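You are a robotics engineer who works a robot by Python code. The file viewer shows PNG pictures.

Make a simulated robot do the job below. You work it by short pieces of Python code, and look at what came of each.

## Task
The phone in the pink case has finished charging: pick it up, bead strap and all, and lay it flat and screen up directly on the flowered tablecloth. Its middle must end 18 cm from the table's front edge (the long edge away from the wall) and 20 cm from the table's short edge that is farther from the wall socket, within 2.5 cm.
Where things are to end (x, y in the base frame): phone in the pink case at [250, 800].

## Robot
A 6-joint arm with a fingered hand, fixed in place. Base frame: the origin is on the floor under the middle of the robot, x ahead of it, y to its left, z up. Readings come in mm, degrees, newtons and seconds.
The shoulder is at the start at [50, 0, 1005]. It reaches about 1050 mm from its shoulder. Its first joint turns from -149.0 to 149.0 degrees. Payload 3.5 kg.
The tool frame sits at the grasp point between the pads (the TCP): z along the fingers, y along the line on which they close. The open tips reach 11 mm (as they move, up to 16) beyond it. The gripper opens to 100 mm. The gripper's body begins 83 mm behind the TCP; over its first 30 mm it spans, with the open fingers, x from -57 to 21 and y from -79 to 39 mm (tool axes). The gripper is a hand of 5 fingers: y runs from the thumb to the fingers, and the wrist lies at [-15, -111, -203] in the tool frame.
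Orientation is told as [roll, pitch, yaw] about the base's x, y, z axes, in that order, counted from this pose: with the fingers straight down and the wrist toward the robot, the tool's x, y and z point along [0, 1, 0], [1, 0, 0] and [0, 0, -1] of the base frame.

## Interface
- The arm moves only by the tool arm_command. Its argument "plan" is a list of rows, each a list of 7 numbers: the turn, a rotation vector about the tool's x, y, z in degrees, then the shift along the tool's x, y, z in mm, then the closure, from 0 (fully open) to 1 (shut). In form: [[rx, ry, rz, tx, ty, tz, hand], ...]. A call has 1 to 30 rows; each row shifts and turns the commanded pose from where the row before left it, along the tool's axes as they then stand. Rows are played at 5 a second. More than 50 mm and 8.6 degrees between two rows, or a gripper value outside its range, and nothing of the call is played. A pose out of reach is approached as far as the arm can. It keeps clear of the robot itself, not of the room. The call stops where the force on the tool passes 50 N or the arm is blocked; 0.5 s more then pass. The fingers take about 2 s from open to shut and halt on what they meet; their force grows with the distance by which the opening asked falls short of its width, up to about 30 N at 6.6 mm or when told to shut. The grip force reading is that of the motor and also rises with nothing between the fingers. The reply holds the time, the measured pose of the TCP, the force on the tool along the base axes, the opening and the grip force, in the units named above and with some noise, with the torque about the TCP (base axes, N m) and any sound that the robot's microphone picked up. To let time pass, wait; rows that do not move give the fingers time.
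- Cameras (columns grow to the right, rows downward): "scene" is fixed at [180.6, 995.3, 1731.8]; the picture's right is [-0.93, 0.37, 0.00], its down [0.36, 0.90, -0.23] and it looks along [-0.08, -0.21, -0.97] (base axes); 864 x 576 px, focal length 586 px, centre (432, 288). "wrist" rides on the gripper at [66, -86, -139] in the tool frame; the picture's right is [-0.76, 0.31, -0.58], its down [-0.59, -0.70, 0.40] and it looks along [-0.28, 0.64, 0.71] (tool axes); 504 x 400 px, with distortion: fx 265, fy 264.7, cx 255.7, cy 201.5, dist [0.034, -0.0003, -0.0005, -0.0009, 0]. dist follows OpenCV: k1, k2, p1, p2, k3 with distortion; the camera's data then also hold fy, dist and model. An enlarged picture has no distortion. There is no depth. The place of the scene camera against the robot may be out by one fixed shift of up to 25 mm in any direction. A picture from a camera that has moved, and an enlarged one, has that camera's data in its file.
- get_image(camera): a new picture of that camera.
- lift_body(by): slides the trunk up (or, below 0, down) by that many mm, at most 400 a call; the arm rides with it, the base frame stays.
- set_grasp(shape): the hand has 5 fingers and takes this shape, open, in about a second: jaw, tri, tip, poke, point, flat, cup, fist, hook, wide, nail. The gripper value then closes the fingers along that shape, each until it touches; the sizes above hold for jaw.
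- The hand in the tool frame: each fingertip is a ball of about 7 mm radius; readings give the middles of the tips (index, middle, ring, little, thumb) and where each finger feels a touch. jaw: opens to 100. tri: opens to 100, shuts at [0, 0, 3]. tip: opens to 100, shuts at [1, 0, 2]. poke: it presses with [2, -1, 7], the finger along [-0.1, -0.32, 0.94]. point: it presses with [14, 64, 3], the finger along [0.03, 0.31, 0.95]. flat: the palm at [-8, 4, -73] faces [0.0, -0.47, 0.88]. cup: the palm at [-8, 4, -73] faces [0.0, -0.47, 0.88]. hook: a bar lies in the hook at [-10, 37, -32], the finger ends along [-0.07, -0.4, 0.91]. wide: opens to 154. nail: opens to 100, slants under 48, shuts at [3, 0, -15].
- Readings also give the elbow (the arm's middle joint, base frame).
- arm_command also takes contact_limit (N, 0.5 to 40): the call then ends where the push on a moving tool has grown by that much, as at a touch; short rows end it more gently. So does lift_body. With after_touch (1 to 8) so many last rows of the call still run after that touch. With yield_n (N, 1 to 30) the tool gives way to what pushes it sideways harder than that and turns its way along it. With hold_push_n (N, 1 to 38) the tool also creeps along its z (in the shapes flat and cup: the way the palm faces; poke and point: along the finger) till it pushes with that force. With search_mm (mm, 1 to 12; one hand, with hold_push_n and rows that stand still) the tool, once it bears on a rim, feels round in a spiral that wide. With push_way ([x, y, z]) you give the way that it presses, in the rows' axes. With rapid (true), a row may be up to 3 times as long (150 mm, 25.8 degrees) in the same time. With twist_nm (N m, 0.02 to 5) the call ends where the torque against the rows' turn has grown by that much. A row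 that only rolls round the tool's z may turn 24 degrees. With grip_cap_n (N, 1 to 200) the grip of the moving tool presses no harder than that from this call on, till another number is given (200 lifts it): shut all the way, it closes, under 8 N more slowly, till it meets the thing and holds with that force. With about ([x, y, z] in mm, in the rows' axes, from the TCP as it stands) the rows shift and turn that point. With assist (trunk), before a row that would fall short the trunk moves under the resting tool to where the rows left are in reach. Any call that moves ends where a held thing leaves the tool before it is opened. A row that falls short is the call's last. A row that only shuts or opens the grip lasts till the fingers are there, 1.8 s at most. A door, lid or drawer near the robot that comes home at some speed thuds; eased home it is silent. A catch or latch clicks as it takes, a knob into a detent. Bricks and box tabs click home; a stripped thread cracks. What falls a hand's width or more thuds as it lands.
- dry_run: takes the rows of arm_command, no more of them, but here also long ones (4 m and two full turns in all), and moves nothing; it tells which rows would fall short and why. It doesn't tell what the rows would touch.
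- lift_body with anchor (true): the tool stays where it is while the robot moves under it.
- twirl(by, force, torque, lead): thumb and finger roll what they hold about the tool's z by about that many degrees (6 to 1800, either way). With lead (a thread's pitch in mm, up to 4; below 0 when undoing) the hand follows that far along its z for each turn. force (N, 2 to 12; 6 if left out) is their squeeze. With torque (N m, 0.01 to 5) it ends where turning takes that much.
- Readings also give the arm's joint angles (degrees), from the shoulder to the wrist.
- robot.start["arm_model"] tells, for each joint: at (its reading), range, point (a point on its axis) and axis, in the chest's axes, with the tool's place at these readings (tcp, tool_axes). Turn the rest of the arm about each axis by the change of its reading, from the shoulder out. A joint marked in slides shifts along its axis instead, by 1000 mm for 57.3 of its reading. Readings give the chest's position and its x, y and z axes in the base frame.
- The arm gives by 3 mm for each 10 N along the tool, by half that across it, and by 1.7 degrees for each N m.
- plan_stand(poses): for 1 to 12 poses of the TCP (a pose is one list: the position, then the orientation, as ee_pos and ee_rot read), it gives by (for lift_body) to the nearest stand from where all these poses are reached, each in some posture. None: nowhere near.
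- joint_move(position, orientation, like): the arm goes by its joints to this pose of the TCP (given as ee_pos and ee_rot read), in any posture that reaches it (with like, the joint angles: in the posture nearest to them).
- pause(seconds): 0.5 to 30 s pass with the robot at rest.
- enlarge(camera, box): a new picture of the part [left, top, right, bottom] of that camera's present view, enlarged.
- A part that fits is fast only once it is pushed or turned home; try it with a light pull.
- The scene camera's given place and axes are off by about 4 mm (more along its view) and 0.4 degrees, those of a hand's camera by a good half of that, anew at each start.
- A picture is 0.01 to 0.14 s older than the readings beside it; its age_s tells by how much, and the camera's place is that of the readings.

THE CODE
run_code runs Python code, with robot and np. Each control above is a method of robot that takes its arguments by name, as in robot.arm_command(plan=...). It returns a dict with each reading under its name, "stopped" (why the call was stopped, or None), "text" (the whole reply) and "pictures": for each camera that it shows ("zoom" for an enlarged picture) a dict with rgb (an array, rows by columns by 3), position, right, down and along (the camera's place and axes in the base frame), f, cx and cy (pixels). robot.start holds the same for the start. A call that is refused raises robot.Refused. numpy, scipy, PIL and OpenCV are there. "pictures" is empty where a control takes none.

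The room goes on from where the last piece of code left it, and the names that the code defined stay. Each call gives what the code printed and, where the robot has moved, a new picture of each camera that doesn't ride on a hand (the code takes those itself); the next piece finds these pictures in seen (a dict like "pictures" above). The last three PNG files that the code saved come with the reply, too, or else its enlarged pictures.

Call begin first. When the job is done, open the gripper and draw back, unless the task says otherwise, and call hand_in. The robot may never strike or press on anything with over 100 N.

Request:
begin()

```text
The code runs in /workdir/runs/start0.
clock: 0.0
ee_pos: [189.3, 590.0, 992.1]
ee_rot: [-0.1, -0.1, 0.0]
force: [-0.4, -0.9, 0.0]
moment: [-0.01, 0.01, -0.01]
finger_gap: 100.1
grip_force: 0.1
shape: jaw
fingertips: [[6.1, 54.8, 0.8], [-11.7, 57.0, 4.0], [-28.2, 57.1, 0.3], [-42.9, 53.4, -21.2], [-0.3, -58.1, 2.6]]
joint angles: [-87.1, 108.5, 0.0, 7.1, -38.1, -102.9, 76.5]
elbow: [75.6, 475.6, 1163.1]
trunk travel left (down, up): [-500.0, 210.0]
chest position: [-0.4, 2.7, 1004.5]
chest axes: [[1.0, 0.0, 0.0005], [0.0, 1.0, -0.0021], [-0.0005, 0.0021, 1.0]]
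at 0 s; pictures: scene
```

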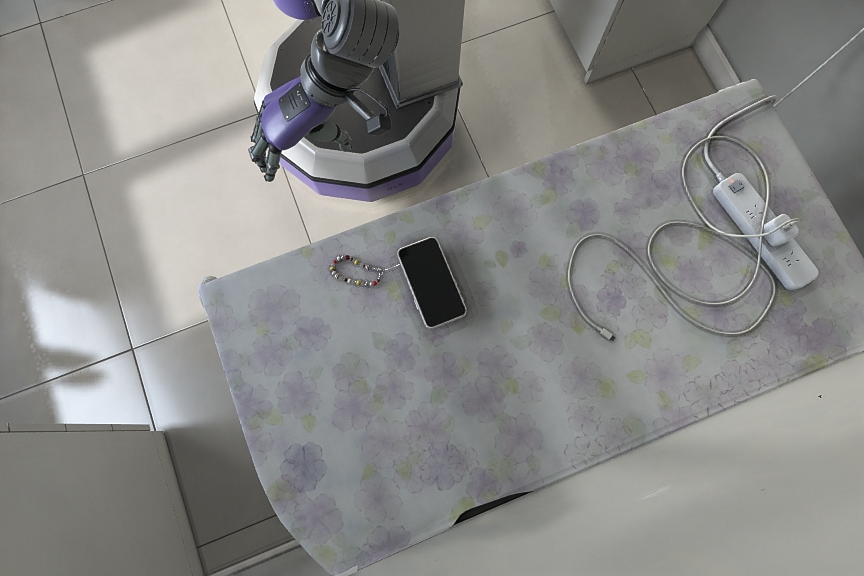

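```python
print({k:v for k,v in robot.start.items() if k not in('pictures',)})
for k,v in robot.start['pictures'].items():
    print(k,{a:b for a,b in v.items() if a!='rgb'})
r=robot.enlarge(camera='scene',box=[310,210,490,345])
print({a:b for a,b in r['pictures']['zoom'].items() if a!='rgb'})
from PIL import Image
Image.fromarray(r['pictures']['zoom']['rgb']).save('z.png')
w=robot.get_image(camera='wrist')
print(w['text'])
Image.fromarray(w['pictures']['wrist']['rgb']).save('w.png')
print({a:b for a,b in w['pictures']['wrist'].items() if a!='rgb'})
```

```text
{'stopped': None, 'text': 'clock: 0.0\nee_pos: [189.3, 590.0, 992.1]\nee_rot: [-0.1, -0.1, 0.0]\nforce: [-0.4, -0.9, 0.0]\nmoment: [-0.01, 0.01, -0.01]\nfinger_gap: 100.1\ngrip_force: 0.1\nshape: jaw\nfingertips: [[6.1, 54.8, 0.8], [-11.7, 57.0, 4.0], [-28.2, 57.1, 0.3], [-42.9, 53.4, -21.2], [-0.3, -58.1, 2.6]]\njoint angles: [-87.1, 108.5, 0.0, 7.1, -38.1, -102.9, 76.5]\nelbow: [75.6, 475.6, 1163.1]\ntrunk travel left (down, up): [-500.0, 210.0]\nchest position: [-0.4, 2.7, 1004.5]\nchest axes: [[1.0, 0.0, 0.0005], [0.0, 1.0, -0.0021], [-0.0005, 0.0021, 1.0]]', 'clock': 0.0, 'ee_pos': [189.3, 590.0, 992.1], 'ee_rot': [-0.1, -0.1, 0.0], 'force': [-0.4, -0.9, 0.0], 'moment': [-0.01, 0.01, -0.01], 'finger_gap': 100.1, 'grip_force': 0.1, 'shape': 'jaw', 'fingertips': [[6.1, 54.8, 0.8], [-11.7, 57.0, 4.0], [-28.2, 57.1, 0.3], [-42.9, 53.4, -21.2], [-0.3, -58.1, 2.6]], 'joint angles': [-87.1, 108.5, 0.0, 7.1, -38.1, -102.9, 76.5], 'elbow': [75.6, 475.6, 1163.1], 'trunk travel left (down, up)': [-500.0, 210.0], 'chest position': [-0.4, 2.7, 1004.5], 'chest axes': [[1.0, 0.0, 0.0005], [0.0, 1.0, -0.0021], [-0.0005, 0.0021, 1.0]], 'arm_model': {'at': [-87.12, 108.47, 0.0, 7.14, -38.06, -102.92, 76.47], 'range': [[-147.0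, 147.0], [38.0, 138.0], [0.0, 0.0], [0.0, 19.0], [-164.0, 164.0], [-115.0, 115.0], [-172.0, 172.0]], 'point': [[50.4, -1.8, -129.7], [50.5, -2.1, 0.3], [67.7, 338.7, 115.1], [74.6, 475.7, 161.2], [74.6, 475.7, 161.2], [79.3, 570.3, 193.1], [118.4, 570.5, 141.1]], 'axis': [[-0.0005, 0.0021, -1.0], [0.9987, -0.0502, -0.0006], [0.0, 0.0, 0.0], [0.0477, 0.9466, 0.3188], [0.0477, 0.9466, 0.3188], [0.7768, -0.2358, 0.5839], [0.6013, 0.0025, -0.799]], 'slides': [False, False, False, True, False, False, False], 'tcp': [190.4, 586.0, -9.9], 'tool_axes': [[0.0, 1.0, 0.0031], [1.0, 0.0, -0.0006], [-0.0006, 0.0031, -1.0]]}}
scene {'position': array([ 180.6,  995.3, 1731.8]), 'right': array([-0.9282,  0.372 ,  0.    ]), 'down': array([ 0.3623,  0.9038, -0.2279]), 'along': array([-0.0848, -0.2116, -0.9737]), 'f': 585.7, 'cx': 432.0, 'cy': 288.0, 'age_s': 0.054}
wrist {'position': array([ 103. ,  657.3, 1130.4]), 'right': array([ 0.307 , -0.7563,  0.5777]), 'down': array([-0.7032, -0.5893, -0.3978]), 'along': array([ 0.6413, -0.2842, -0.7127]), 'f': 265.0, 'cx': 255.7, 'cy': 201.5, 'fy': 264.7, 'dist': array([ 0.034 , -0.0003, -0.0005, -0.0009,  0.    ]), 'model': 'radial', 'age_s': 0.056}
{'position': array([ 180.6,  995.3, 1731.8]), 'right': array([-0.9282,  0.372 ,  0.    ]), 'down': array([ 0.3623,  0.9038, -0.2279]), 'along': array([-0.0848, -0.2116, -0.9737]), 'f': 2499.1, 'cx': 568.5, 'cy': 332.8, 'age_s': 0.054}
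taken
{'position': array([ 103. ,  657.3, 1130.4]), 'right': array([ 0.307 , -0.7563,  0.5777]), 'down': array([-0.7032, -0.5893, -0.3978]), 'along': array([ 0.6413, -0.2842, -0.7127]), 'f': 265.0, 'cx': 255.7, 'cy': 201.5, 'fy': 264.7, 'dist': array([ 0.034 , -0.0003, -0.0005, -0.0009,  0.    ]), 'model': 'radial', 'age_s': 0.056}
at 0 s; pictures: z.png, w.png
```

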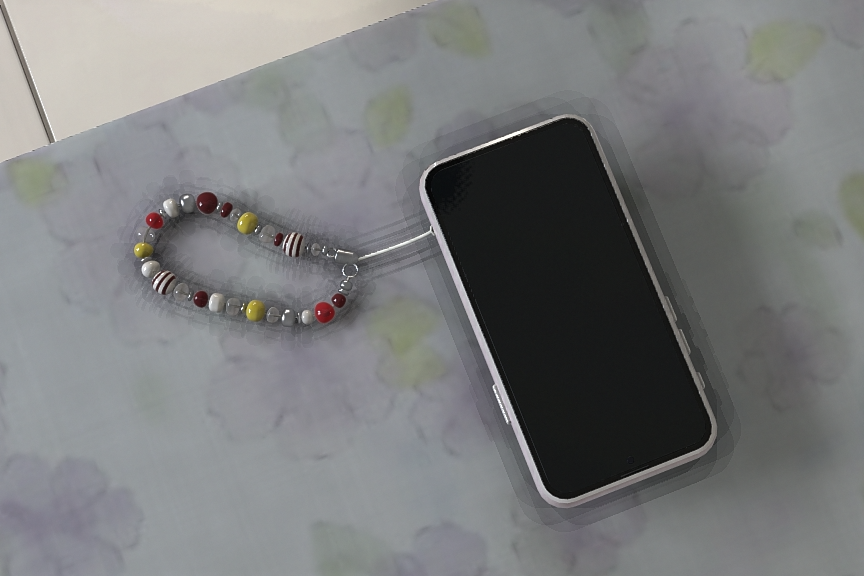

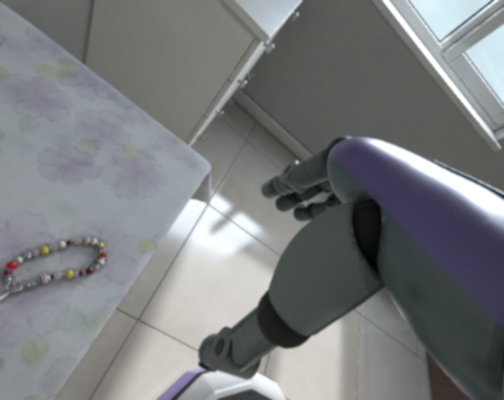

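```python
import cv2
from scipy.spatial.transform import Rotation as Rot
def ray(p,u,v):
    if 'dist' in p and p.get('dist') is not None:
        K=np.array([[p['f'],0,p['cx']],[0,p.get('fy',p['f']),p['cy']],[0,0,1]])
        x,y=cv2.undistortPoints(np.array([[[u,v]]],float),K,np.array(p['dist']))[0,0]
    else:
        x,y=(u-p['cx'])/p['f'],(v-p['cy'])/p['f']
    d=np.array(p['along'])+x*np.array(p['right'])+y*np.array(p['down'])
    return np.array(p['position'],float),d/np.linalg.norm(d)
def onz(p,u,v,z):
    o,d=ray(p,u,v); return o+d*(z-o[2])/d[2]
def tri(obs):
    A=np.zeros((3,3));b=np.zeros(3)
    rs=[ray(*o) for o in obs]
    for o,d in rs:
        M=np.eye(3)-np.outer(d,d);A+=M;b+=M@o
    X=np.linalg.solve(A,b)
    return X,[float(np.linalg.norm(np.cross(X-o,d))) for o,d in rs]
def proj(p,X):
    d=np.array(X,float)-p['position']
    x,y=d@p['right']/(d@p['along']),d@p['down']/(d@p['along'])
    if 'dist' in p:
        k1,k2,p1,p2,k3=p['dist'];r2=x*x+y*y
        s=1+k1*r2+k2*r2*r2
        x,y=x*s+2*p1*x*y+p2*(r2+2*x*x),y*s+p1*(r2+2*y*y)+2*p2*x*y
    return np.array([p['cx']+p['f']*x,p['cy']+p.get('fy',p['f'])*y])
Z0=r['pictures']['zoom'];W0=w['pictures']['wrist'];S0=robot.start['pictures']['scene']
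print(tri([(Z0,293,244),(W0,46,279)]))
print(tri([(Z0,247,222),(W0,71,274)]))
print(tri([(Z0,143,251),(W0,101,244)]))
print(tri([(Z0,255,310),(W0,45,250)]))
print(tri([(Z0,324,312),(W0,11,265)]))
print(tri([(S0,200,286),(W0,209,166)]))
for i,b in enumerate([[380,225,500,335],[620,60,864,340],[170,240,400,576]]):
    q=robot.enlarge(camera='scene',box=b)['pictures']['zoom']
    Image.fromarray(q['rgb']).save(f'z{i}.png')
```

```text
(array([177.77068338, 697.58787924, 711.01938903]), [8.357187140267285, 8.357187140267175])
(array([194.00034897, 680.14456641, 707.02454807]), [7.086414898038733, 7.0864148980389015])
(array([241.32492863, 676.4701886 , 709.94639071]), [5.13673325117531, 5.136733251175228])
(array([203.0451615 , 720.49799363, 717.23023904]), [7.8675277570842095, 7.867527757084346])
(array([174.58879676, 733.21957277, 722.82346512]), [9.632713131444483, 9.632713131444534])
(array([474.53951524, 617.55747665, 715.74479058]), [0.3525686171081617, 0.35256861710823356])
at 0 s; pictures: z0.png, z1.png, z2.png
```

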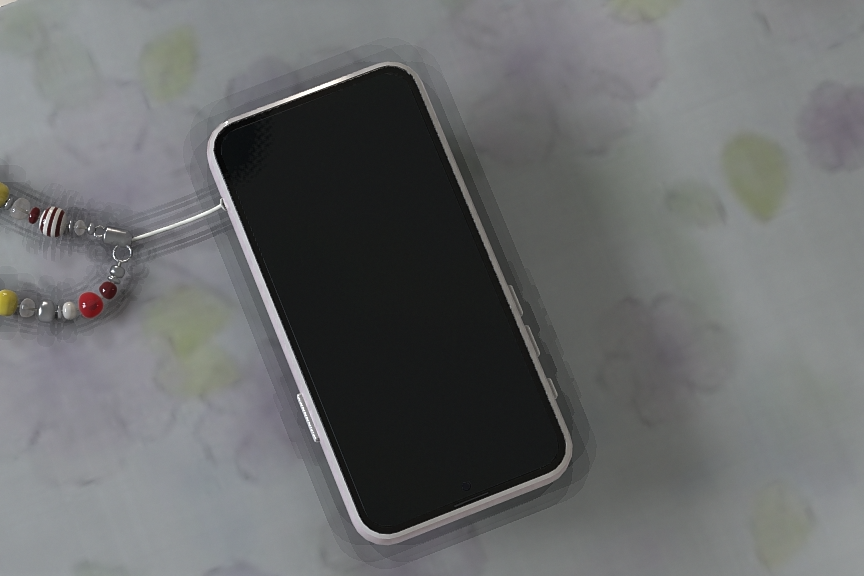

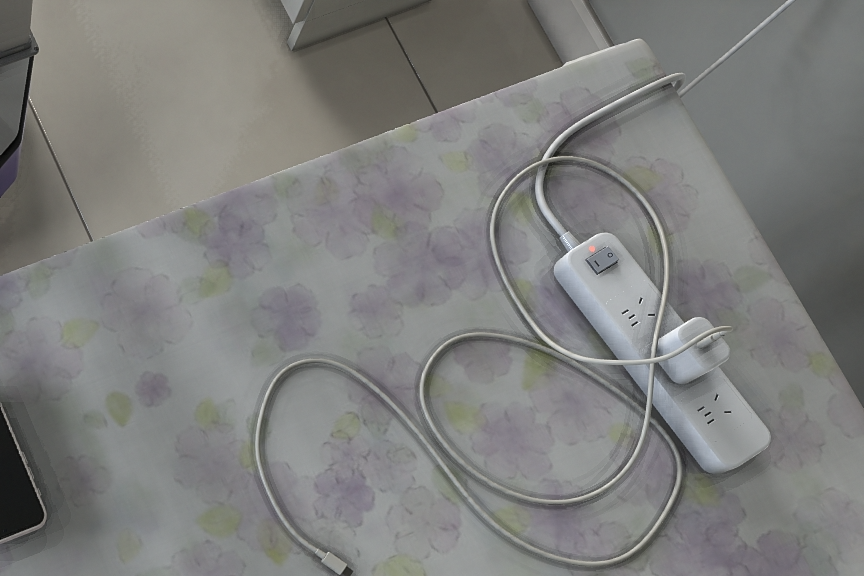

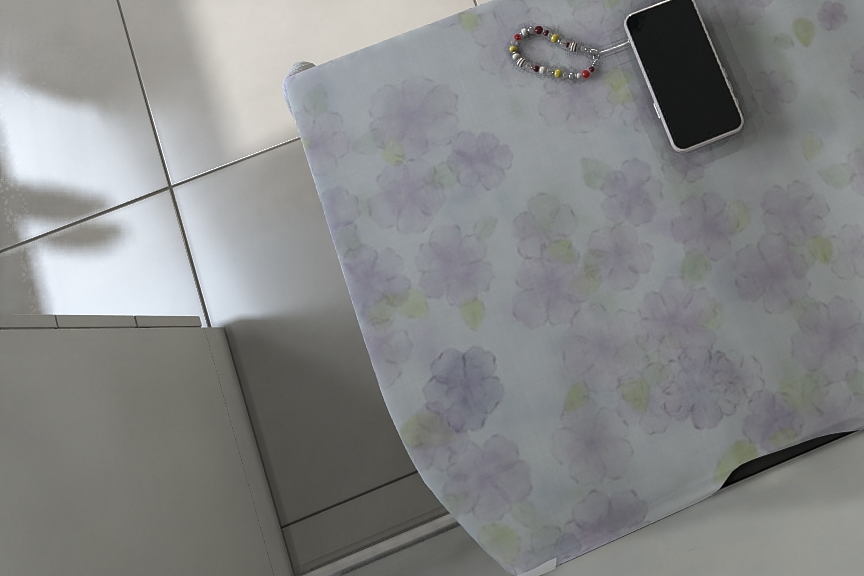

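```python
for z in (715,730):
    print('z',z)
    for n,(u,v) in dict(c1=(200,286),c2=(757,80),f1=(310,244),f2=(600,135),s1=(230,385),s2=(255,465),s3=(333,574),r1=(864,256),b1=(864,350),b2=(358,568)).items():
        print(n,onz(S0,u,v,z).round(0))
    for (u,v) in [(412,170),(587,106),(726,447),(548,514)]:
        print(onz(Z0,u,v,z+10).round(0))
R0=np.array([[0,1,0],[1,0,0],[0,0,-1]],float).T
def Rof(rpy): return Rot.from_euler('xyz',rpy,degrees=True).as_matrix()@R0
def rpyof(R): return Rot.from_matrix(R@R0.T).as_euler('xyz',degrees=True)
def state():
    return robot.pause(seconds=0.5)
def rows_to(p0,R_0,p1,R_1,hand,step=30,astep=6,n=None):
    p0=np.array(p0,float);p1=np.array(p1,float)
    rv=Rot.from_matrix(R_0.T@R_1).as_rotvec()
    if n is None: n=int(max(1,np.ceil(np.linalg.norm(p1-p0)/step),np.ceil(np.degrees(np.linalg.norm(rv))/astep)))
    rows=[];Rc=R_0.copy()
    for i in range(n):
        t=Rc.T@((p1-p0)/n)
        rows.append([*np.degrees(rv/n),*t,hand])
        Rc=Rc@Rot.from_rotvec(rv/n).as_matrix()
    return [[float(x) for x in r] for r in rows]
cur=robot.start
rows=rows_to(cur['ee_pos'],Rof(cur['ee_rot']),[150,790,900],Rof([0,0,0]),0)
print(robot.dry_run(plan=rows)['text'])
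print(robot.plan_stand(poses=[[100,750,725,0,0,0],[250,800,725,0,0,0],[100,750,850,0,0,0],[250,800,850,0,0,0]]))
```

```text
z 715
c1 [475. 617. 715.]
c2 [-649.  624.  715.]
f1 [267. 616. 715.]
f2 [-315.  616.  715.]
s1 [477. 804. 715.]
s2 [478. 946. 715.]
s3 [ 414. 1152.  715.]
r1 [-654. 1009.  715.]
b1 [-564. 1157.  715.]
b2 [ 374. 1158.  715.]
[128. 687. 725.]
[ 49. 688. 725.]
[ 51. 845. 725.]
[129. 844. 725.]
z 730
c1 [471. 623. 730.]
c2 [-637.  629.  730.]
f1 [266. 621. 730.]
f2 [-308.  622.  730.]
s1 [473. 807. 730.]
s2 [474. 946. 730.]
s3 [ 411. 1149.  730.]
r1 [-642. 1009.  730.]
b1 [-553. 1154.  730.]
b2 [ 371. 1156.  730.]
[129. 691. 740.]
[ 51. 693. 740.]
[ 53. 847. 740.]
[130. 846. 740.]
every row is in reach
fingertips at the last pose, as now bent (base frame): [[206.0, 795.0, 901.0], [208.0, 778.0, 897.0], [208.0, 761.0, 901.0], [204.0, 746.0, 922.0], [93.0, 789.0, 898.0]]
{'stopped': None, 'text': 'by: None', 'by': None, 'pictures': {}}
at 0 s; pictures: scene
```

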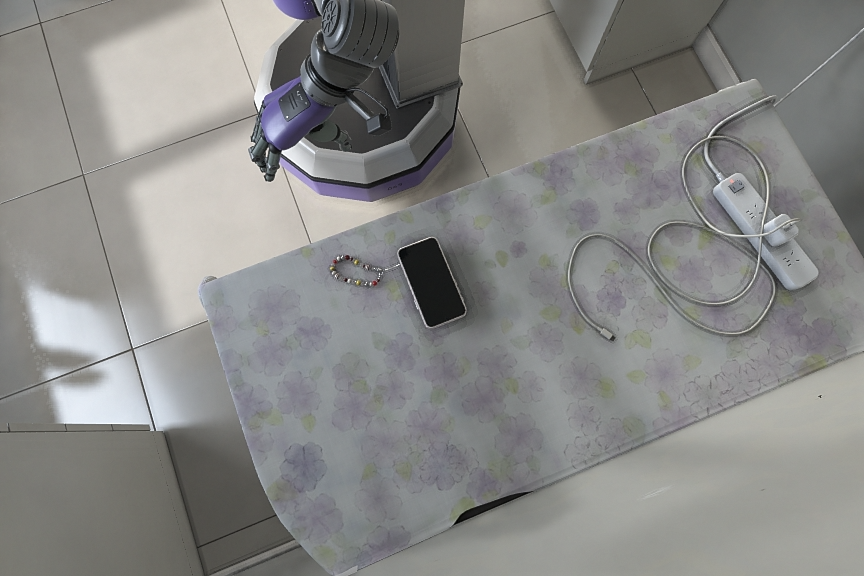

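```python
for yaw in (0,20,45,90,135,180,-45,-90):
    out=[]
    for p in ([70,770,725],[250,800,725],[70,770,850],[250,800,850]):
        out.append(robot.plan_stand(poses=[[*p,0,0,yaw]])['by'])
    print(yaw,out)
for p in ([70,770,725],[250,800,725]):
    rows=rows_to(cur['ee_pos'],Rof(cur['ee_rot']),p,Rof([0,0,0]),0)
    print(robot.dry_run(plan=rows)['text'])
```

```text
0 [0.0, None, 0.0, None]
20 [0.0, 0.0, 0.0, 0.0]
45 [0.0, 0.0, 0.0, 0.0]
90 [0.0, 0.0, 0.0, 0.0]
135 [0.0, None, 0.0, None]
180 [None, None, None, None]
-45 [None, None, None, None]
-90 [None, None, None, None]
every row is in reach
fingertips at the last pose, as now bent (base frame): [[125.0, 775.0, 727.0], [127.0, 758.0, 723.0], [127.0, 741.0, 727.0], [123.0, 726.0, 748.0], [12.0, 769.0, 724.0]]
every row is in reach
fingertips at the last pose, as now bent (base frame): [[305.0, 805.0, 726.0], [307.0, 788.0, 722.0], [307.0, 771.0, 726.0], [303.0, 756.0, 747.0], [192.0, 799.0, 723.0]]
at 0 s; pictures: scene
```

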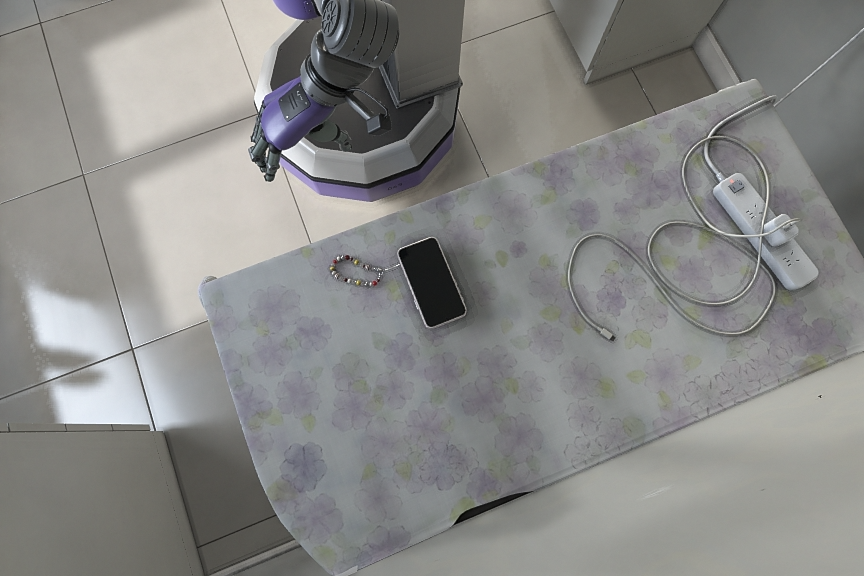

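```python
def brief(r):
    print({k:r.get(k) for k in ('clock','stopped','ee_pos','ee_rot','force','moment','finger_gap','grip_force','joint angles')})
def goto(p,rpy,hand,step=25,astep=5,**kw):
    global cur
    rows=rows_to(cur['ee_pos'],Rof(cur['ee_rot']),p,Rof(rpy),hand,step,astep)
    for i in range(0,len(rows),30):
        cur=robot.arm_command(plan=rows[i:i+30],**kw)
        if cur['stopped']: break
    brief(cur);return cur
def wpic(name,scale=2):
    p=robot.get_image(camera='wrist')['pictures']['wrist']
    im=Image.fromarray(p['rgb']); im.resize((im.width*scale,im.height*scale),Image.LANCZOS).save(name)
    return p
goto([60,790,900],[0,0,0],0)
W1=wpic('w1.png')
goto([-40,790,850],[0,0,0],0)
W2=wpic('w2.png')
```

```text
{'clock': 3.4, 'stopped': None, 'ee_pos': [61.0, 789.2, 901.2], 'ee_rot': [-0.1, -0.1, 0.0], 'force': [-1.3, 0.4, 0.8], 'moment': [-0.01, 0.0, 0.02], 'finger_gap': 100.1, 'grip_force': 0.1, 'joint angles': [-97.4, 97.4, 0.0, 17.5, -37.4, -100.3, 91.4]}
{'clock': 4.7, 'stopped': None, 'ee_pos': [-39.5, 789.4, 850.7], 'ee_rot': [0.0, 0.0, -0.1], 'force': [0.2, -0.1, 0.6], 'moment': [0.0, 0.01, 0.01], 'finger_gap': 100.1, 'grip_force': 0.0, 'joint angles': [-104.5, 93.7, 0.0, 18.3, -36.4, -101.5, 99.7]}
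at 5 s; pictures: scene, w1.png, w2.png
```

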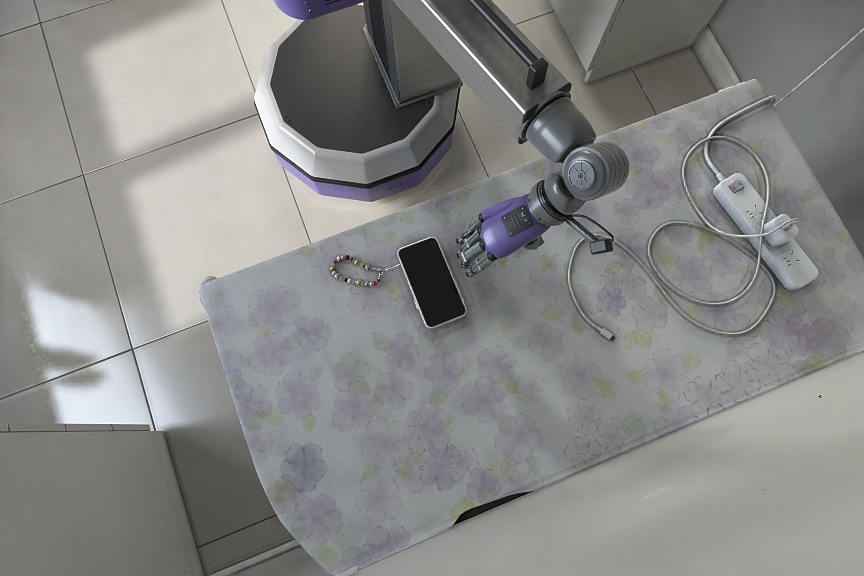

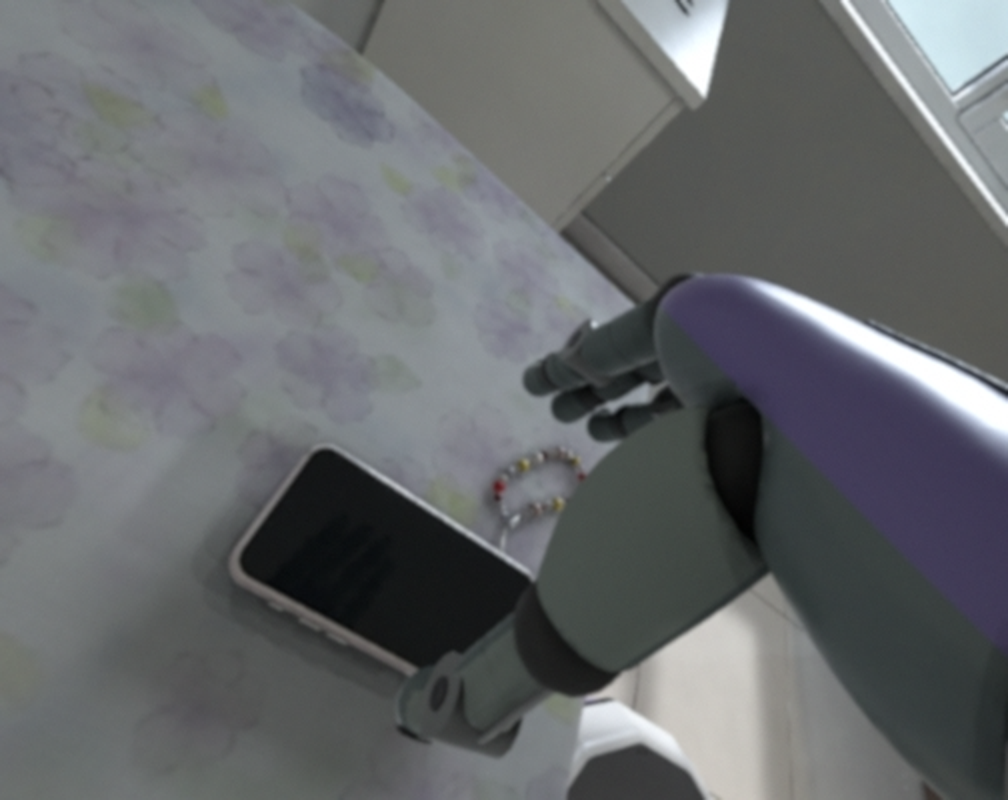

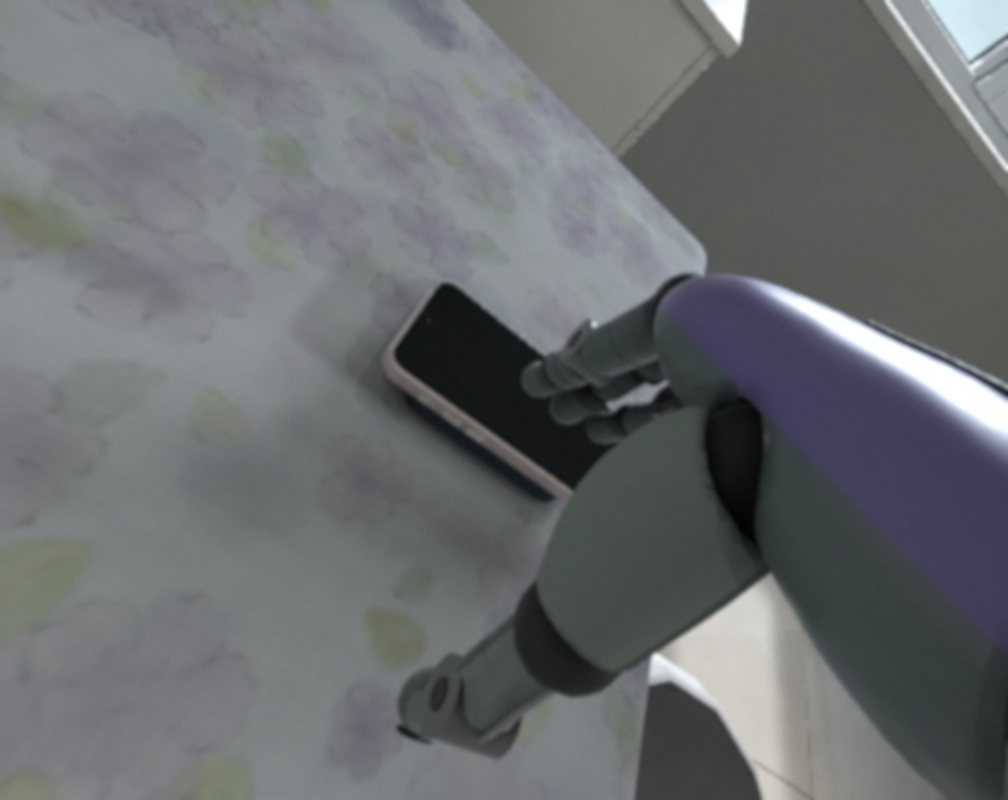

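```python
def wzoom(name,box):
    p=robot.enlarge(camera='wrist',box=box)['pictures']['zoom']
    Image.fromarray(p['rgb']).save(name);return p
goto([-60,720,820],[0,0,0],0)
W3=wpic('w3.png')
Z3=wzoom('z3.png',[110,50,320,220])
print(Z3.keys(),Z3['rgb'].shape)
```

```text
{'clock': 6.2, 'stopped': None, 'ee_pos': [-60.7, 719.9, 819.5], 'ee_rot': [0.0, 0.3, 0.0], 'force': [0.0, 0.2, 0.1], 'moment': [0.03, -0.02, -0.03], 'finger_gap': 100.1, 'grip_force': 0.0, 'joint angles': [-107.4, 91.6, 0.0, 14.7, -35.6, -101.5, 103.3]}
dict_keys(['position', 'right', 'down', 'along', 'f', 'cx', 'cy', 'age_s', 'rgb']) (396, 504, 3)
at 6 s; pictures: scene, w3.png, z3.png
```

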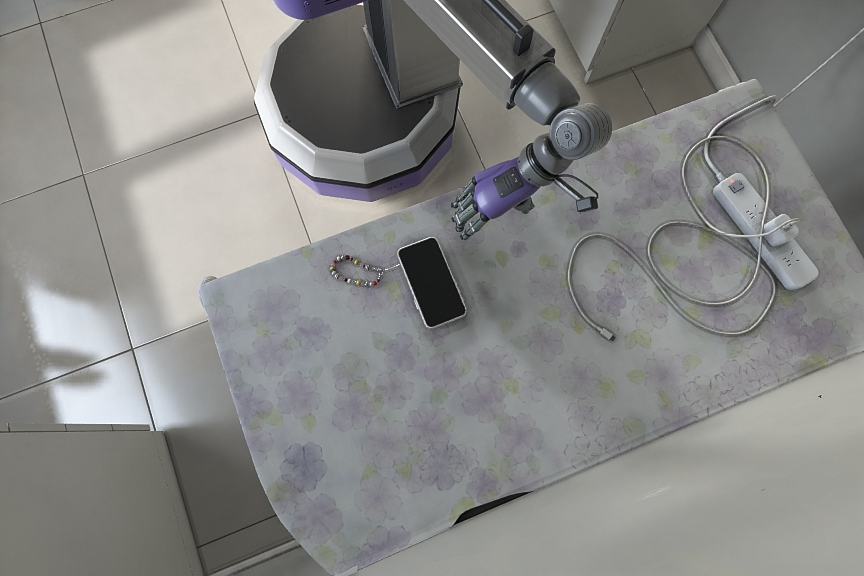

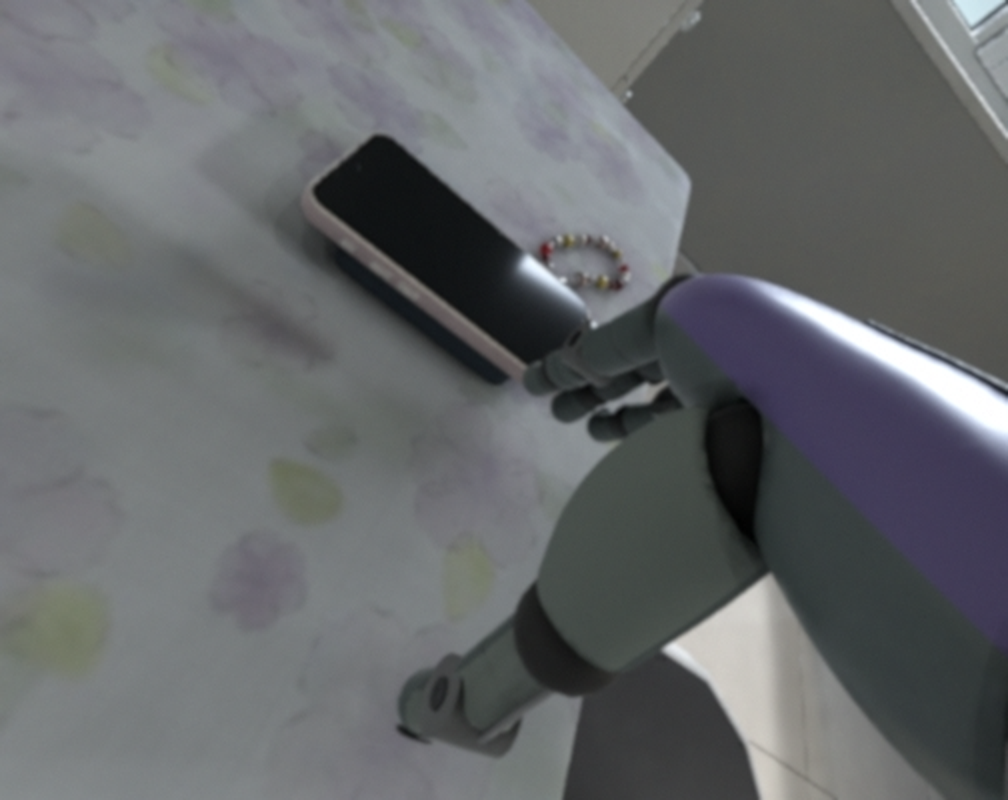

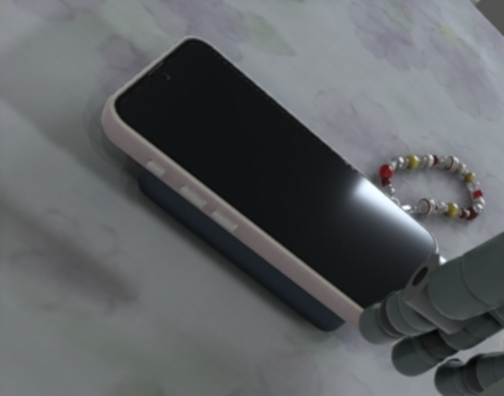

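```python
def wz_at(name,X,half=100,scale=2):
    p=robot.get_image(camera='wrist')['pictures']['wrist']
    u,v=proj(p,X)
    hw=half;hh=half*400/504
    u=min(max(u,hw),504-hw);v=min(max(v,hh),400-hh)
    q=robot.enlarge(camera='wrist',box=[int(u-hw),int(v-hh),int(u+hw),int(v+hh)])['pictures']['zoom']
    im=Image.fromarray(q['rgb']); im.resize((im.width*scale,im.height*scale),Image.LANCZOS).save(name)
    return p,q
Image.fromarray(Z3['rgb']).resize((1008,792),Image.LANCZOS).save('z3.png')
goto([40,690,850],[0,0,0],0)
W4,Z4=wz_at('z4.png',[68,768,740],110)
goto([130,660,830],[0,0,70],0)
W5,Z5=wz_at('z5.png',[68,750,740],110)
```

```text
{'clock': 7.6, 'stopped': None, 'ee_pos': [40.1, 690.8, 849.5], 'ee_rot': [0.2, -0.1, 0.1], 'force': [0.8, 0.0, 0.1], 'moment': [0.0, -0.04, 0.0], 'finger_gap': 100.1, 'grip_force': 0.0, 'joint angles': [-100.1, 94.2, 0.0, 11.8, -37.0, -99.1, 95.7]}
{'clock': 10.9, 'stopped': None, 'ee_pos': [130.4, 660.1, 830.9], 'ee_rot': [-0.2, -0.1, 69.9], 'force': [0.0, 0.0, -0.3], 'moment': [0.0, -0.01, 0.01], 'finger_gap': 100.1, 'grip_force': 0.0, 'joint angles': [-84.2, 93.1, 0.0, 4.1, -10.2, -57.2, 17.1]}
at 11 s; pictures: scene, z3.png, z4.png, z5.png
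```

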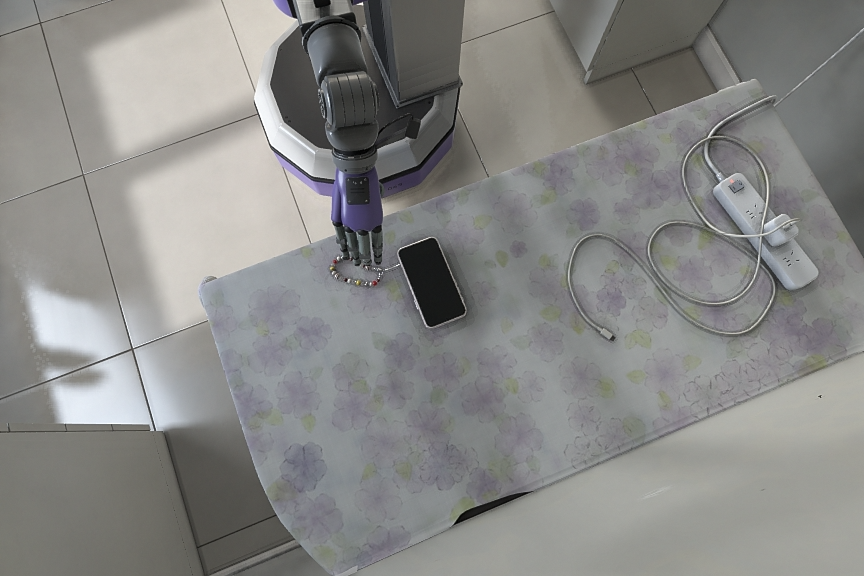

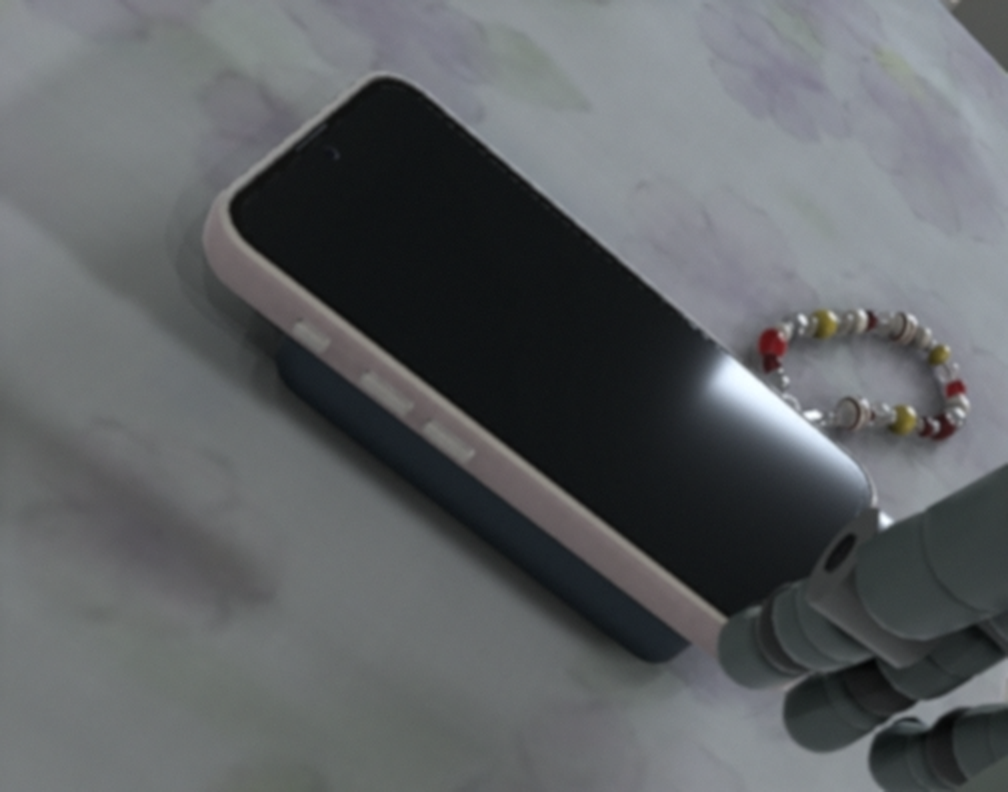

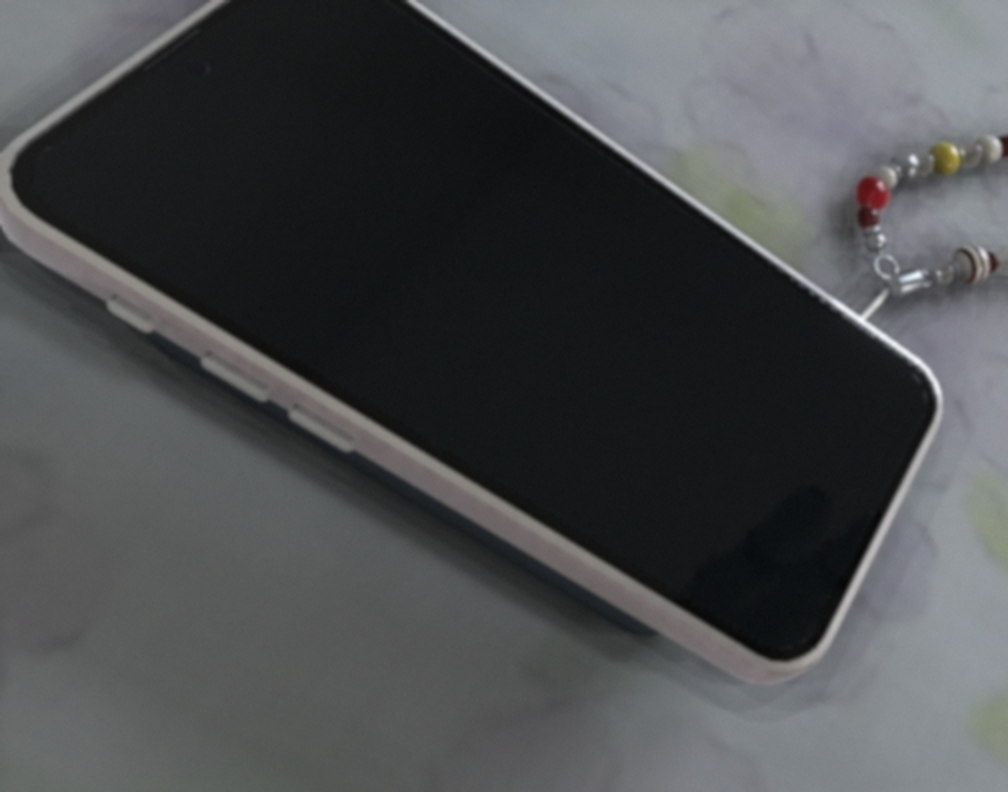

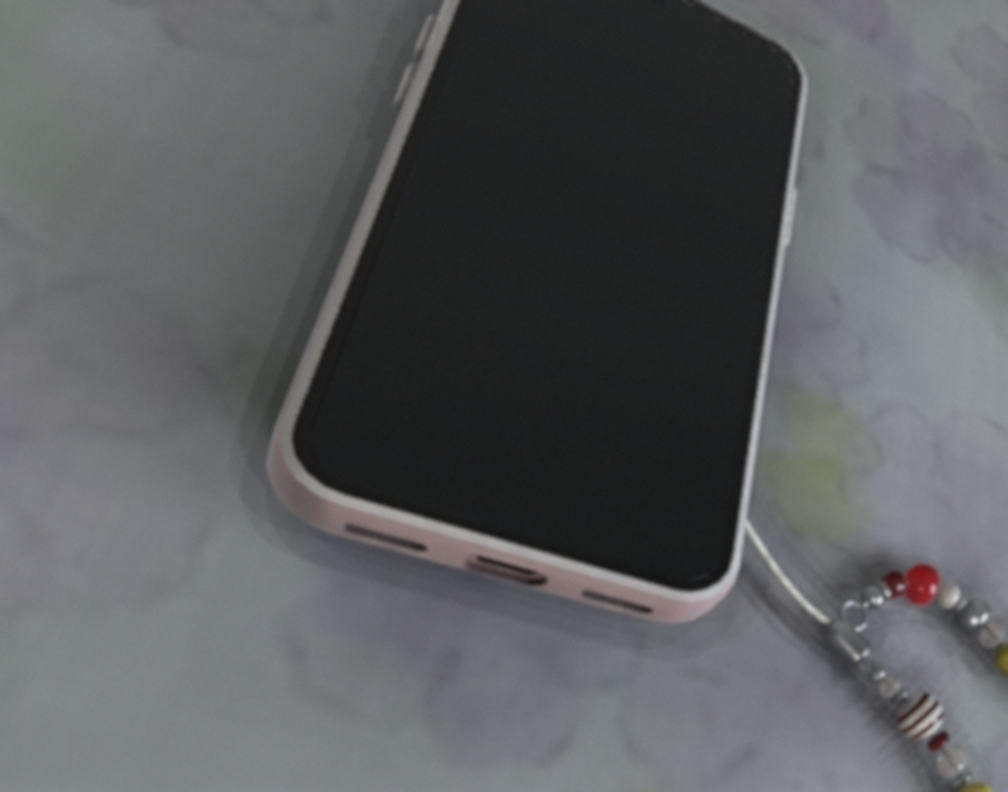

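```python
def h(p,u,v): return (p,(u+0.5)/2-0.5,(v+0.5)/2-0.5)
red=tri([h(Z3,772,344),h(Z4,872,192),h(Z5,921,584)]);print('red',red)
st=tri([h(Z3,851,412),h(Z4,973,264),h(Z5,920,716)]);print('stripe',st)
print('cam',tri([h(Z3,329,153),h(Z4,200,68)]))
print('red scene',onz(Z0,324,312,red[0][2]),'stripe scene',onz(Z0,293,244,st[0][2]))
# screen outline
from scipy.optimize import least_squares
from scipy import ndimage as ndi
def outline(p,seed,thr,excl=None):
    g=cv2.GaussianBlur(p['rgb'].astype(np.float32).mean(2),(0,0),0.7)
    lab,_=ndi.label(g<thr);m=lab==lab[seed[1],seed[0]]
    m=ndi.binary_fill_holes(m)
    c=max(cv2.findContours(m.astype(np.uint8),cv2.RETR_EXTERNAL,cv2.CHAIN_APPROX_NONE)[0],key=len)[:,0,:]
    H,Wd=g.shape
    k=(c[:,0]>2)&(c[:,1]>2)&(c[:,0]<Wd-3)&(c[:,1]<H-3)
    if excl: k&=~excl(c)
    return c[k][::4].astype(float)
views=[(Z3,outline(Z3,(220,130),60,lambda c:c[:,0]>310)),(Z4,outline(Z4,(220,150),65)),(Z5,outline(Z5,(280,150),75))]
def sd(P,cx,cy,a,hw,hl,rr):
    d=P[:,:2]-[cx,cy];c,s=np.cos(a),np.sin(a)
    q=np.abs(np.c_[d[:,0]*c+d[:,1]*s,-d[:,0]*s+d[:,1]*c])-[hw-rr,hl-rr]
    return np.linalg.norm(np.maximum(q,0),axis=1)+np.minimum(q.max(1),0)-rr
def res(x,views):
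    out=[]
    for p,c in views:
        P=np.array([onz(p,u,v,x[6]) for u,v in c]);out.append(sd(P,*x[:6]))
    return np.concatenate(out)
f=least_squares(res,[68,768,0,36,74,9,745],args=(views,),loss='soft_l1',f_scale=0.5)
print(f.x,np.degrees(f.x[2]),np.std(f.fun),np.median(np.abs(f.fun)))
cs=outline(Z0,(570,300),70)
g=least_squares(lambda x:res([*x,f.x[6]],[(Z0,cs)]),f.x[:6],loss='soft_l1',f_scale=.5);print(g.x,np.degrees(g.x[2]))
```

```text
red (array([161.6416867 , 729.49015966, 756.31136954]), [0.5501153786198973, 0.3505979341846515, 0.76309047963136])
stripe (array([163.33784065, 698.02943793, 756.34758004]), [0.8035410559465466, 0.9997413012642592, 0.9885756180942522])
cam (array([ 71.33637413, 836.9605156 , 777.91348775]), [0.11911533447977263, 0.11911533447961585])
red scene [183.60658932 738.8139577  756.31136954] stripe scene [185.29839178 707.67176328 756.34758004]
[ 1.18682062e+02  7.65073822e+02 -1.55915647e+00  6.50340240e+01
  8.35515090e+01 -7.54431611e-01  7.80874113e+02] -89.33308560354969 19.007330998233535 2.423714031676099
[ 9.42352988e+01  7.77828431e+02 -1.57300077e+00  7.16748839e+01
  3.44533311e+01 -7.54431611e-01] -90.12630524445287
at 11 s; pictures: none, as the robot has not moved
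```

```python
for p,_ in views:
    g=p['rgb'].mean(2);print(np.percentile(g,[5,20,40,60,80]))
views=[(Z3,outline(Z3,(220,130),40,lambda c:c[:,0]>310)),(Z4,outline(Z4,(220,150),45)),(Z5,outline(Z5,(280,150),55))]
ims=[]
for p,c in views:
    im=p['rgb'].copy()
    for u,v in c: cv2.circle(im,(int(u),int(v)),1,(255,0,0),-1)
    ims.append(im[:396])
Image.fromarray(np.hstack(ims)).save('o.png')
f=least_squares(res,[72,768,0,36,74,9,778],args=(views,),loss='soft_l1',f_scale=0.5,x_scale=[1,1,.01,1,1,1,1])
print(f.x,np.degrees(f.x[2]),np.std(f.fun),np.median(np.abs(f.fun)))
cs=outline(Z0,(570,300),60)
g=least_squares(lambda x:res([*x,f.x[6]],[(Z0,cs)]),[94,778,0,36,74,9],loss='soft_l1',f_scale=.5,x_scale=[1,1,.01,1,1,1]);print(g.x,np.degrees(g.x[2]))
```

```text
[ 19.          42.         101.33333333 114.66666667 139.33333333]
[ 19.          22.          51.          91.66666667 130.33333333]
[ 28.33333333  33.33333333 102.33333333 117.33333333 127.66666667]
[7.08236132e+01 7.70023510e+02 1.30984649e-02 3.53359654e+01
 7.13213088e+01 7.58331524e+00 7.80411535e+02] 0.7504867581786651 0.8983962404286946 0.3927807850443159
[ 9.42108918e+01  7.77745908e+02 -2.27557533e-03  3.44086979e+01
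  7.16805089e+01  8.88879174e+00] -0.1303808625692281
at 11 s; pictures: o.png
```

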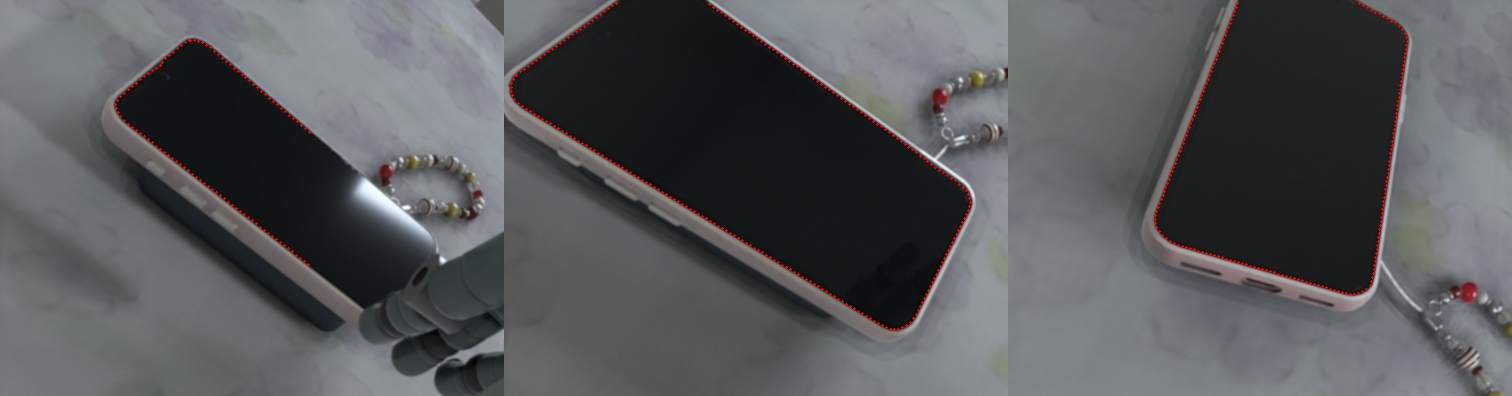

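```python
def onx(p,u,v,x):
    o,d=ray(p,u,v); return o+d*(x-o[0])/d[0]
for n,(u,v) in dict(top=(560,520),bot=(540,543),vol2_end=(472,455),vol2_st=(428,428),vol1_end=(410,408),mute=(312,335)).items():
    print(n,onx(*h(Z3,u,v),33).round(1))
for n,(u,v) in dict(sl_a=(280,370),sl_b=(655,660),sl_m=(480,530)).items():
    print(n,onz(*h(Z3,u,v),752).round(1))
print('vol2 end tri',tri([h(Z3,472,455),h(Z4,352,445),h(Z5,396,103)]))
print('power',onz(*h(Z5,787,243),774).round(1),onz(*h(Z5,795,187),774).round(1))
print('cord',onz(*h(Z5,748,523),772).round(1))
shift=np.array([-22.5,-8.5,0])
for n,(u,v) in dict(pw1=(494,385),pw2=(508,423),cord=(433,231),vol=(667,297)).items(): print(n,(onz(Z0,u,v,774)+shift).round(1))
for n,(u,v) in dict(c1=(200,286),c2=(757,80),f1=(310,244),f2=(600,135),s1=(230,385),s2=(255,465)).items():
    print(n,(onz(S0,u,v,751)+shift).round(0))
print('edges by wrist')
for p,pts in ((W3,[(560,38),(640,125),(690,230),(580,720),(565,790)]),(W2,[(500,40),(600,137),(690,232),(648,680),(637,790)]),(W1,[(400,88),(540,215),(620,290),(580,720)])):
    print([onz(*h(p,u,v),751).round(0).tolist() for u,v in pts])
```

```text
top [ 33.  757.7 775.9]
bot [ 33.  757.3 766.9]
vol2_end [ 33.  779.2 774.6]
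vol2_st [ 33.  788.9 772.8]
vol1_end [ 33.  793.9 774.1]
mute [ 33.  816.1 772.9]
sl_a [ 39.8 819.1 752. ]
sl_b [ 40.6 718.5 752. ]
sl_m [ 38.9 767.5 752. ]
vol2 end tri (array([ 31.74324334, 779.3756401 , 776.20546397]), [0.257574586185592, 0.5006674085988336, 0.745453457021867])
power [111.8 792.1 774. ] [111.6 809.2 774. ]
cord [113.3 721.5 772. ]
pw1 [109.6 787.3 774. ]
pw2 [110.1 803.4 774. ]
cord [109.2 720.1 774. ]
vol [ 33.2 779.6 774. ]
c1 [442. 622. 751.]
c2 [-642.  628.  751.]
f1 [241. 621. 751.]
f2 [-320.  621.  751.]
s1 [444. 802. 751.]
s2 [445. 939. 751.]
edges by wrist
[[451.0, 813.0, 751.0], [451.0, 700.0, 751.0], [361.0, 607.0, 751.0], [-85.0, 616.0, 751.0], [-111.0, 616.0, 751.0]]
[[451.0, 923.0, 751.0], [463.0, 790.0, 751.0], [459.0, 646.0, 751.0], [-17.0, 616.0, 751.0], [-70.0, 614.0, 751.0]]
[[449.0, 962.0, 751.0], [455.0, 796.0, 751.0], [455.0, 681.0, 751.0], [61.0, 617.0, 751.0]]
at 11 s; pictures: none, as the robot has not moved
```

```python
goto([130,720,870],[0,0,10],0)
for sh in ('jaw','tri'):
    cur=robot.set_grasp(shape=sh);print(sh,cur['fingertips'],cur['finger_gap'])
    for c in (0.1,0.24,0.35):
        cur=robot.arm_command(plan=[[0,0,0,0,0,0,c]]*3);print(c,cur['fingertips'],cur['finger_gap'],cur['grip_force'])
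    cur=robot.arm_command(plan=[[0,0,0,0,0,0,0]]*3)
print(cur['text'])
```

```text
{'clock': 13.7, 'stopped': None, 'ee_pos': [128.2, 720.5, 871.1], 'ee_rot': [0.2, 0.2, 10.3], 'force': [0.4, -0.4, -0.4], 'moment': [0.01, -0.01, -0.02], 'finger_gap': 100.1, 'grip_force': 0.0, 'joint angles': [-92.2, 96.0, 0.0, 11.9, -36.3, -89.9, 80.2]}
jaw [[6.1, 54.8, 0.8], [-11.7, 57.0, 4.0], [-28.2, 57.1, 0.3], [-42.9, 53.4, -21.2], [-0.3, -58.1, 2.6]] 100.1
0.1 [[5.8, 51.5, 1.1], [-10.9, 51.9, 4.5], [-27.6, 52.2, 0.1], [-43.1, 48.8, -18.0], [-0.1, -52.3, 2.7]] 92.3 0.0
0.24 [[6.0, 45.4, 2.7], [-11.2, 44.7, 3.8], [-26.6, 45.7, -0.2], [-43.2, 43.9, -15.2], [-0.5, -46.2, 3.4]] 77.1 0.1
0.35 [[6.1, 38.7, 4.3], [-11.1, 40.0, 4.2], [-26.9, 40.4, 0.0], [-43.2, 40.9, -15.6], [-0.6, -40.4, 2.8]] 66.0 0.1
tri [[8.0, 54.8, 0.4], [-9.4, 57.0, 4.2], [-23.9, -15.1, -36.1], [-35.0, -12.8, -39.6], [-0.1, -58.3, 3.1]] 99.9
0.1 [[8.7, 50.8, 1.9], [-9.0, 51.7, 3.1], [-23.0, -17.1, -41.9], [-34.3, -16.3, -49.4], [1.0, -53.9, 2.4]] 83.0 0.1
0.24 [[8.8, 45.4, 3.1], [-9.1, 45.0, 4.0], [-23.0, -17.1, -41.9], [-33.0, -15.8, -49.7], [0.0, -46.3, 2.5]] 76.0 0.1
0.35 [[8.7, 39.0, 4.0], [-8.9, 38.8, 3.2], [-23.0, -16.0, -40.9], [-33.0, -15.8, -49.7], [0.0, -40.0, 3.2]] 66.5 0.1
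clock: 26.7
ee_pos: [128.6, 720.8, 871.2]
ee_rot: [0.1, 0.2, 10.3]
force: [0.1, -0.5, 0.3]
mean force: [0.1, -0.04, -0.07]
moment: [0.0, -0.01, 0.01]
finger_gap: 99.7
grip_force: 0.1
shape: tri
fingertips: [[8.8, 56.8, -0.1], [-8.9, 57.0, 3.8], [-23.0, -16.0, -40.9], [-33.0, -15.8, -49.7], [-0.1, -56.8, 3.2]]
joint angles: [-92.2, 96.0, 0.0, 11.9, -36.4, -89.9, 80.1]
elbow: [27.9, 583.6, 1065.7]
joints allow a turn about the tool's z of: [40.0, -140.0]
trunk travel left (down, up): [-500.0, 210.0]
chest position: [0.3, 2.7, 1005.2]
chest axes: [[1.0, 0.0, 0.0006], [0.0, 1.0, -0.0023], [-0.0006, 0.0023, 1.0]]
at 27 s; pictures: scene
```

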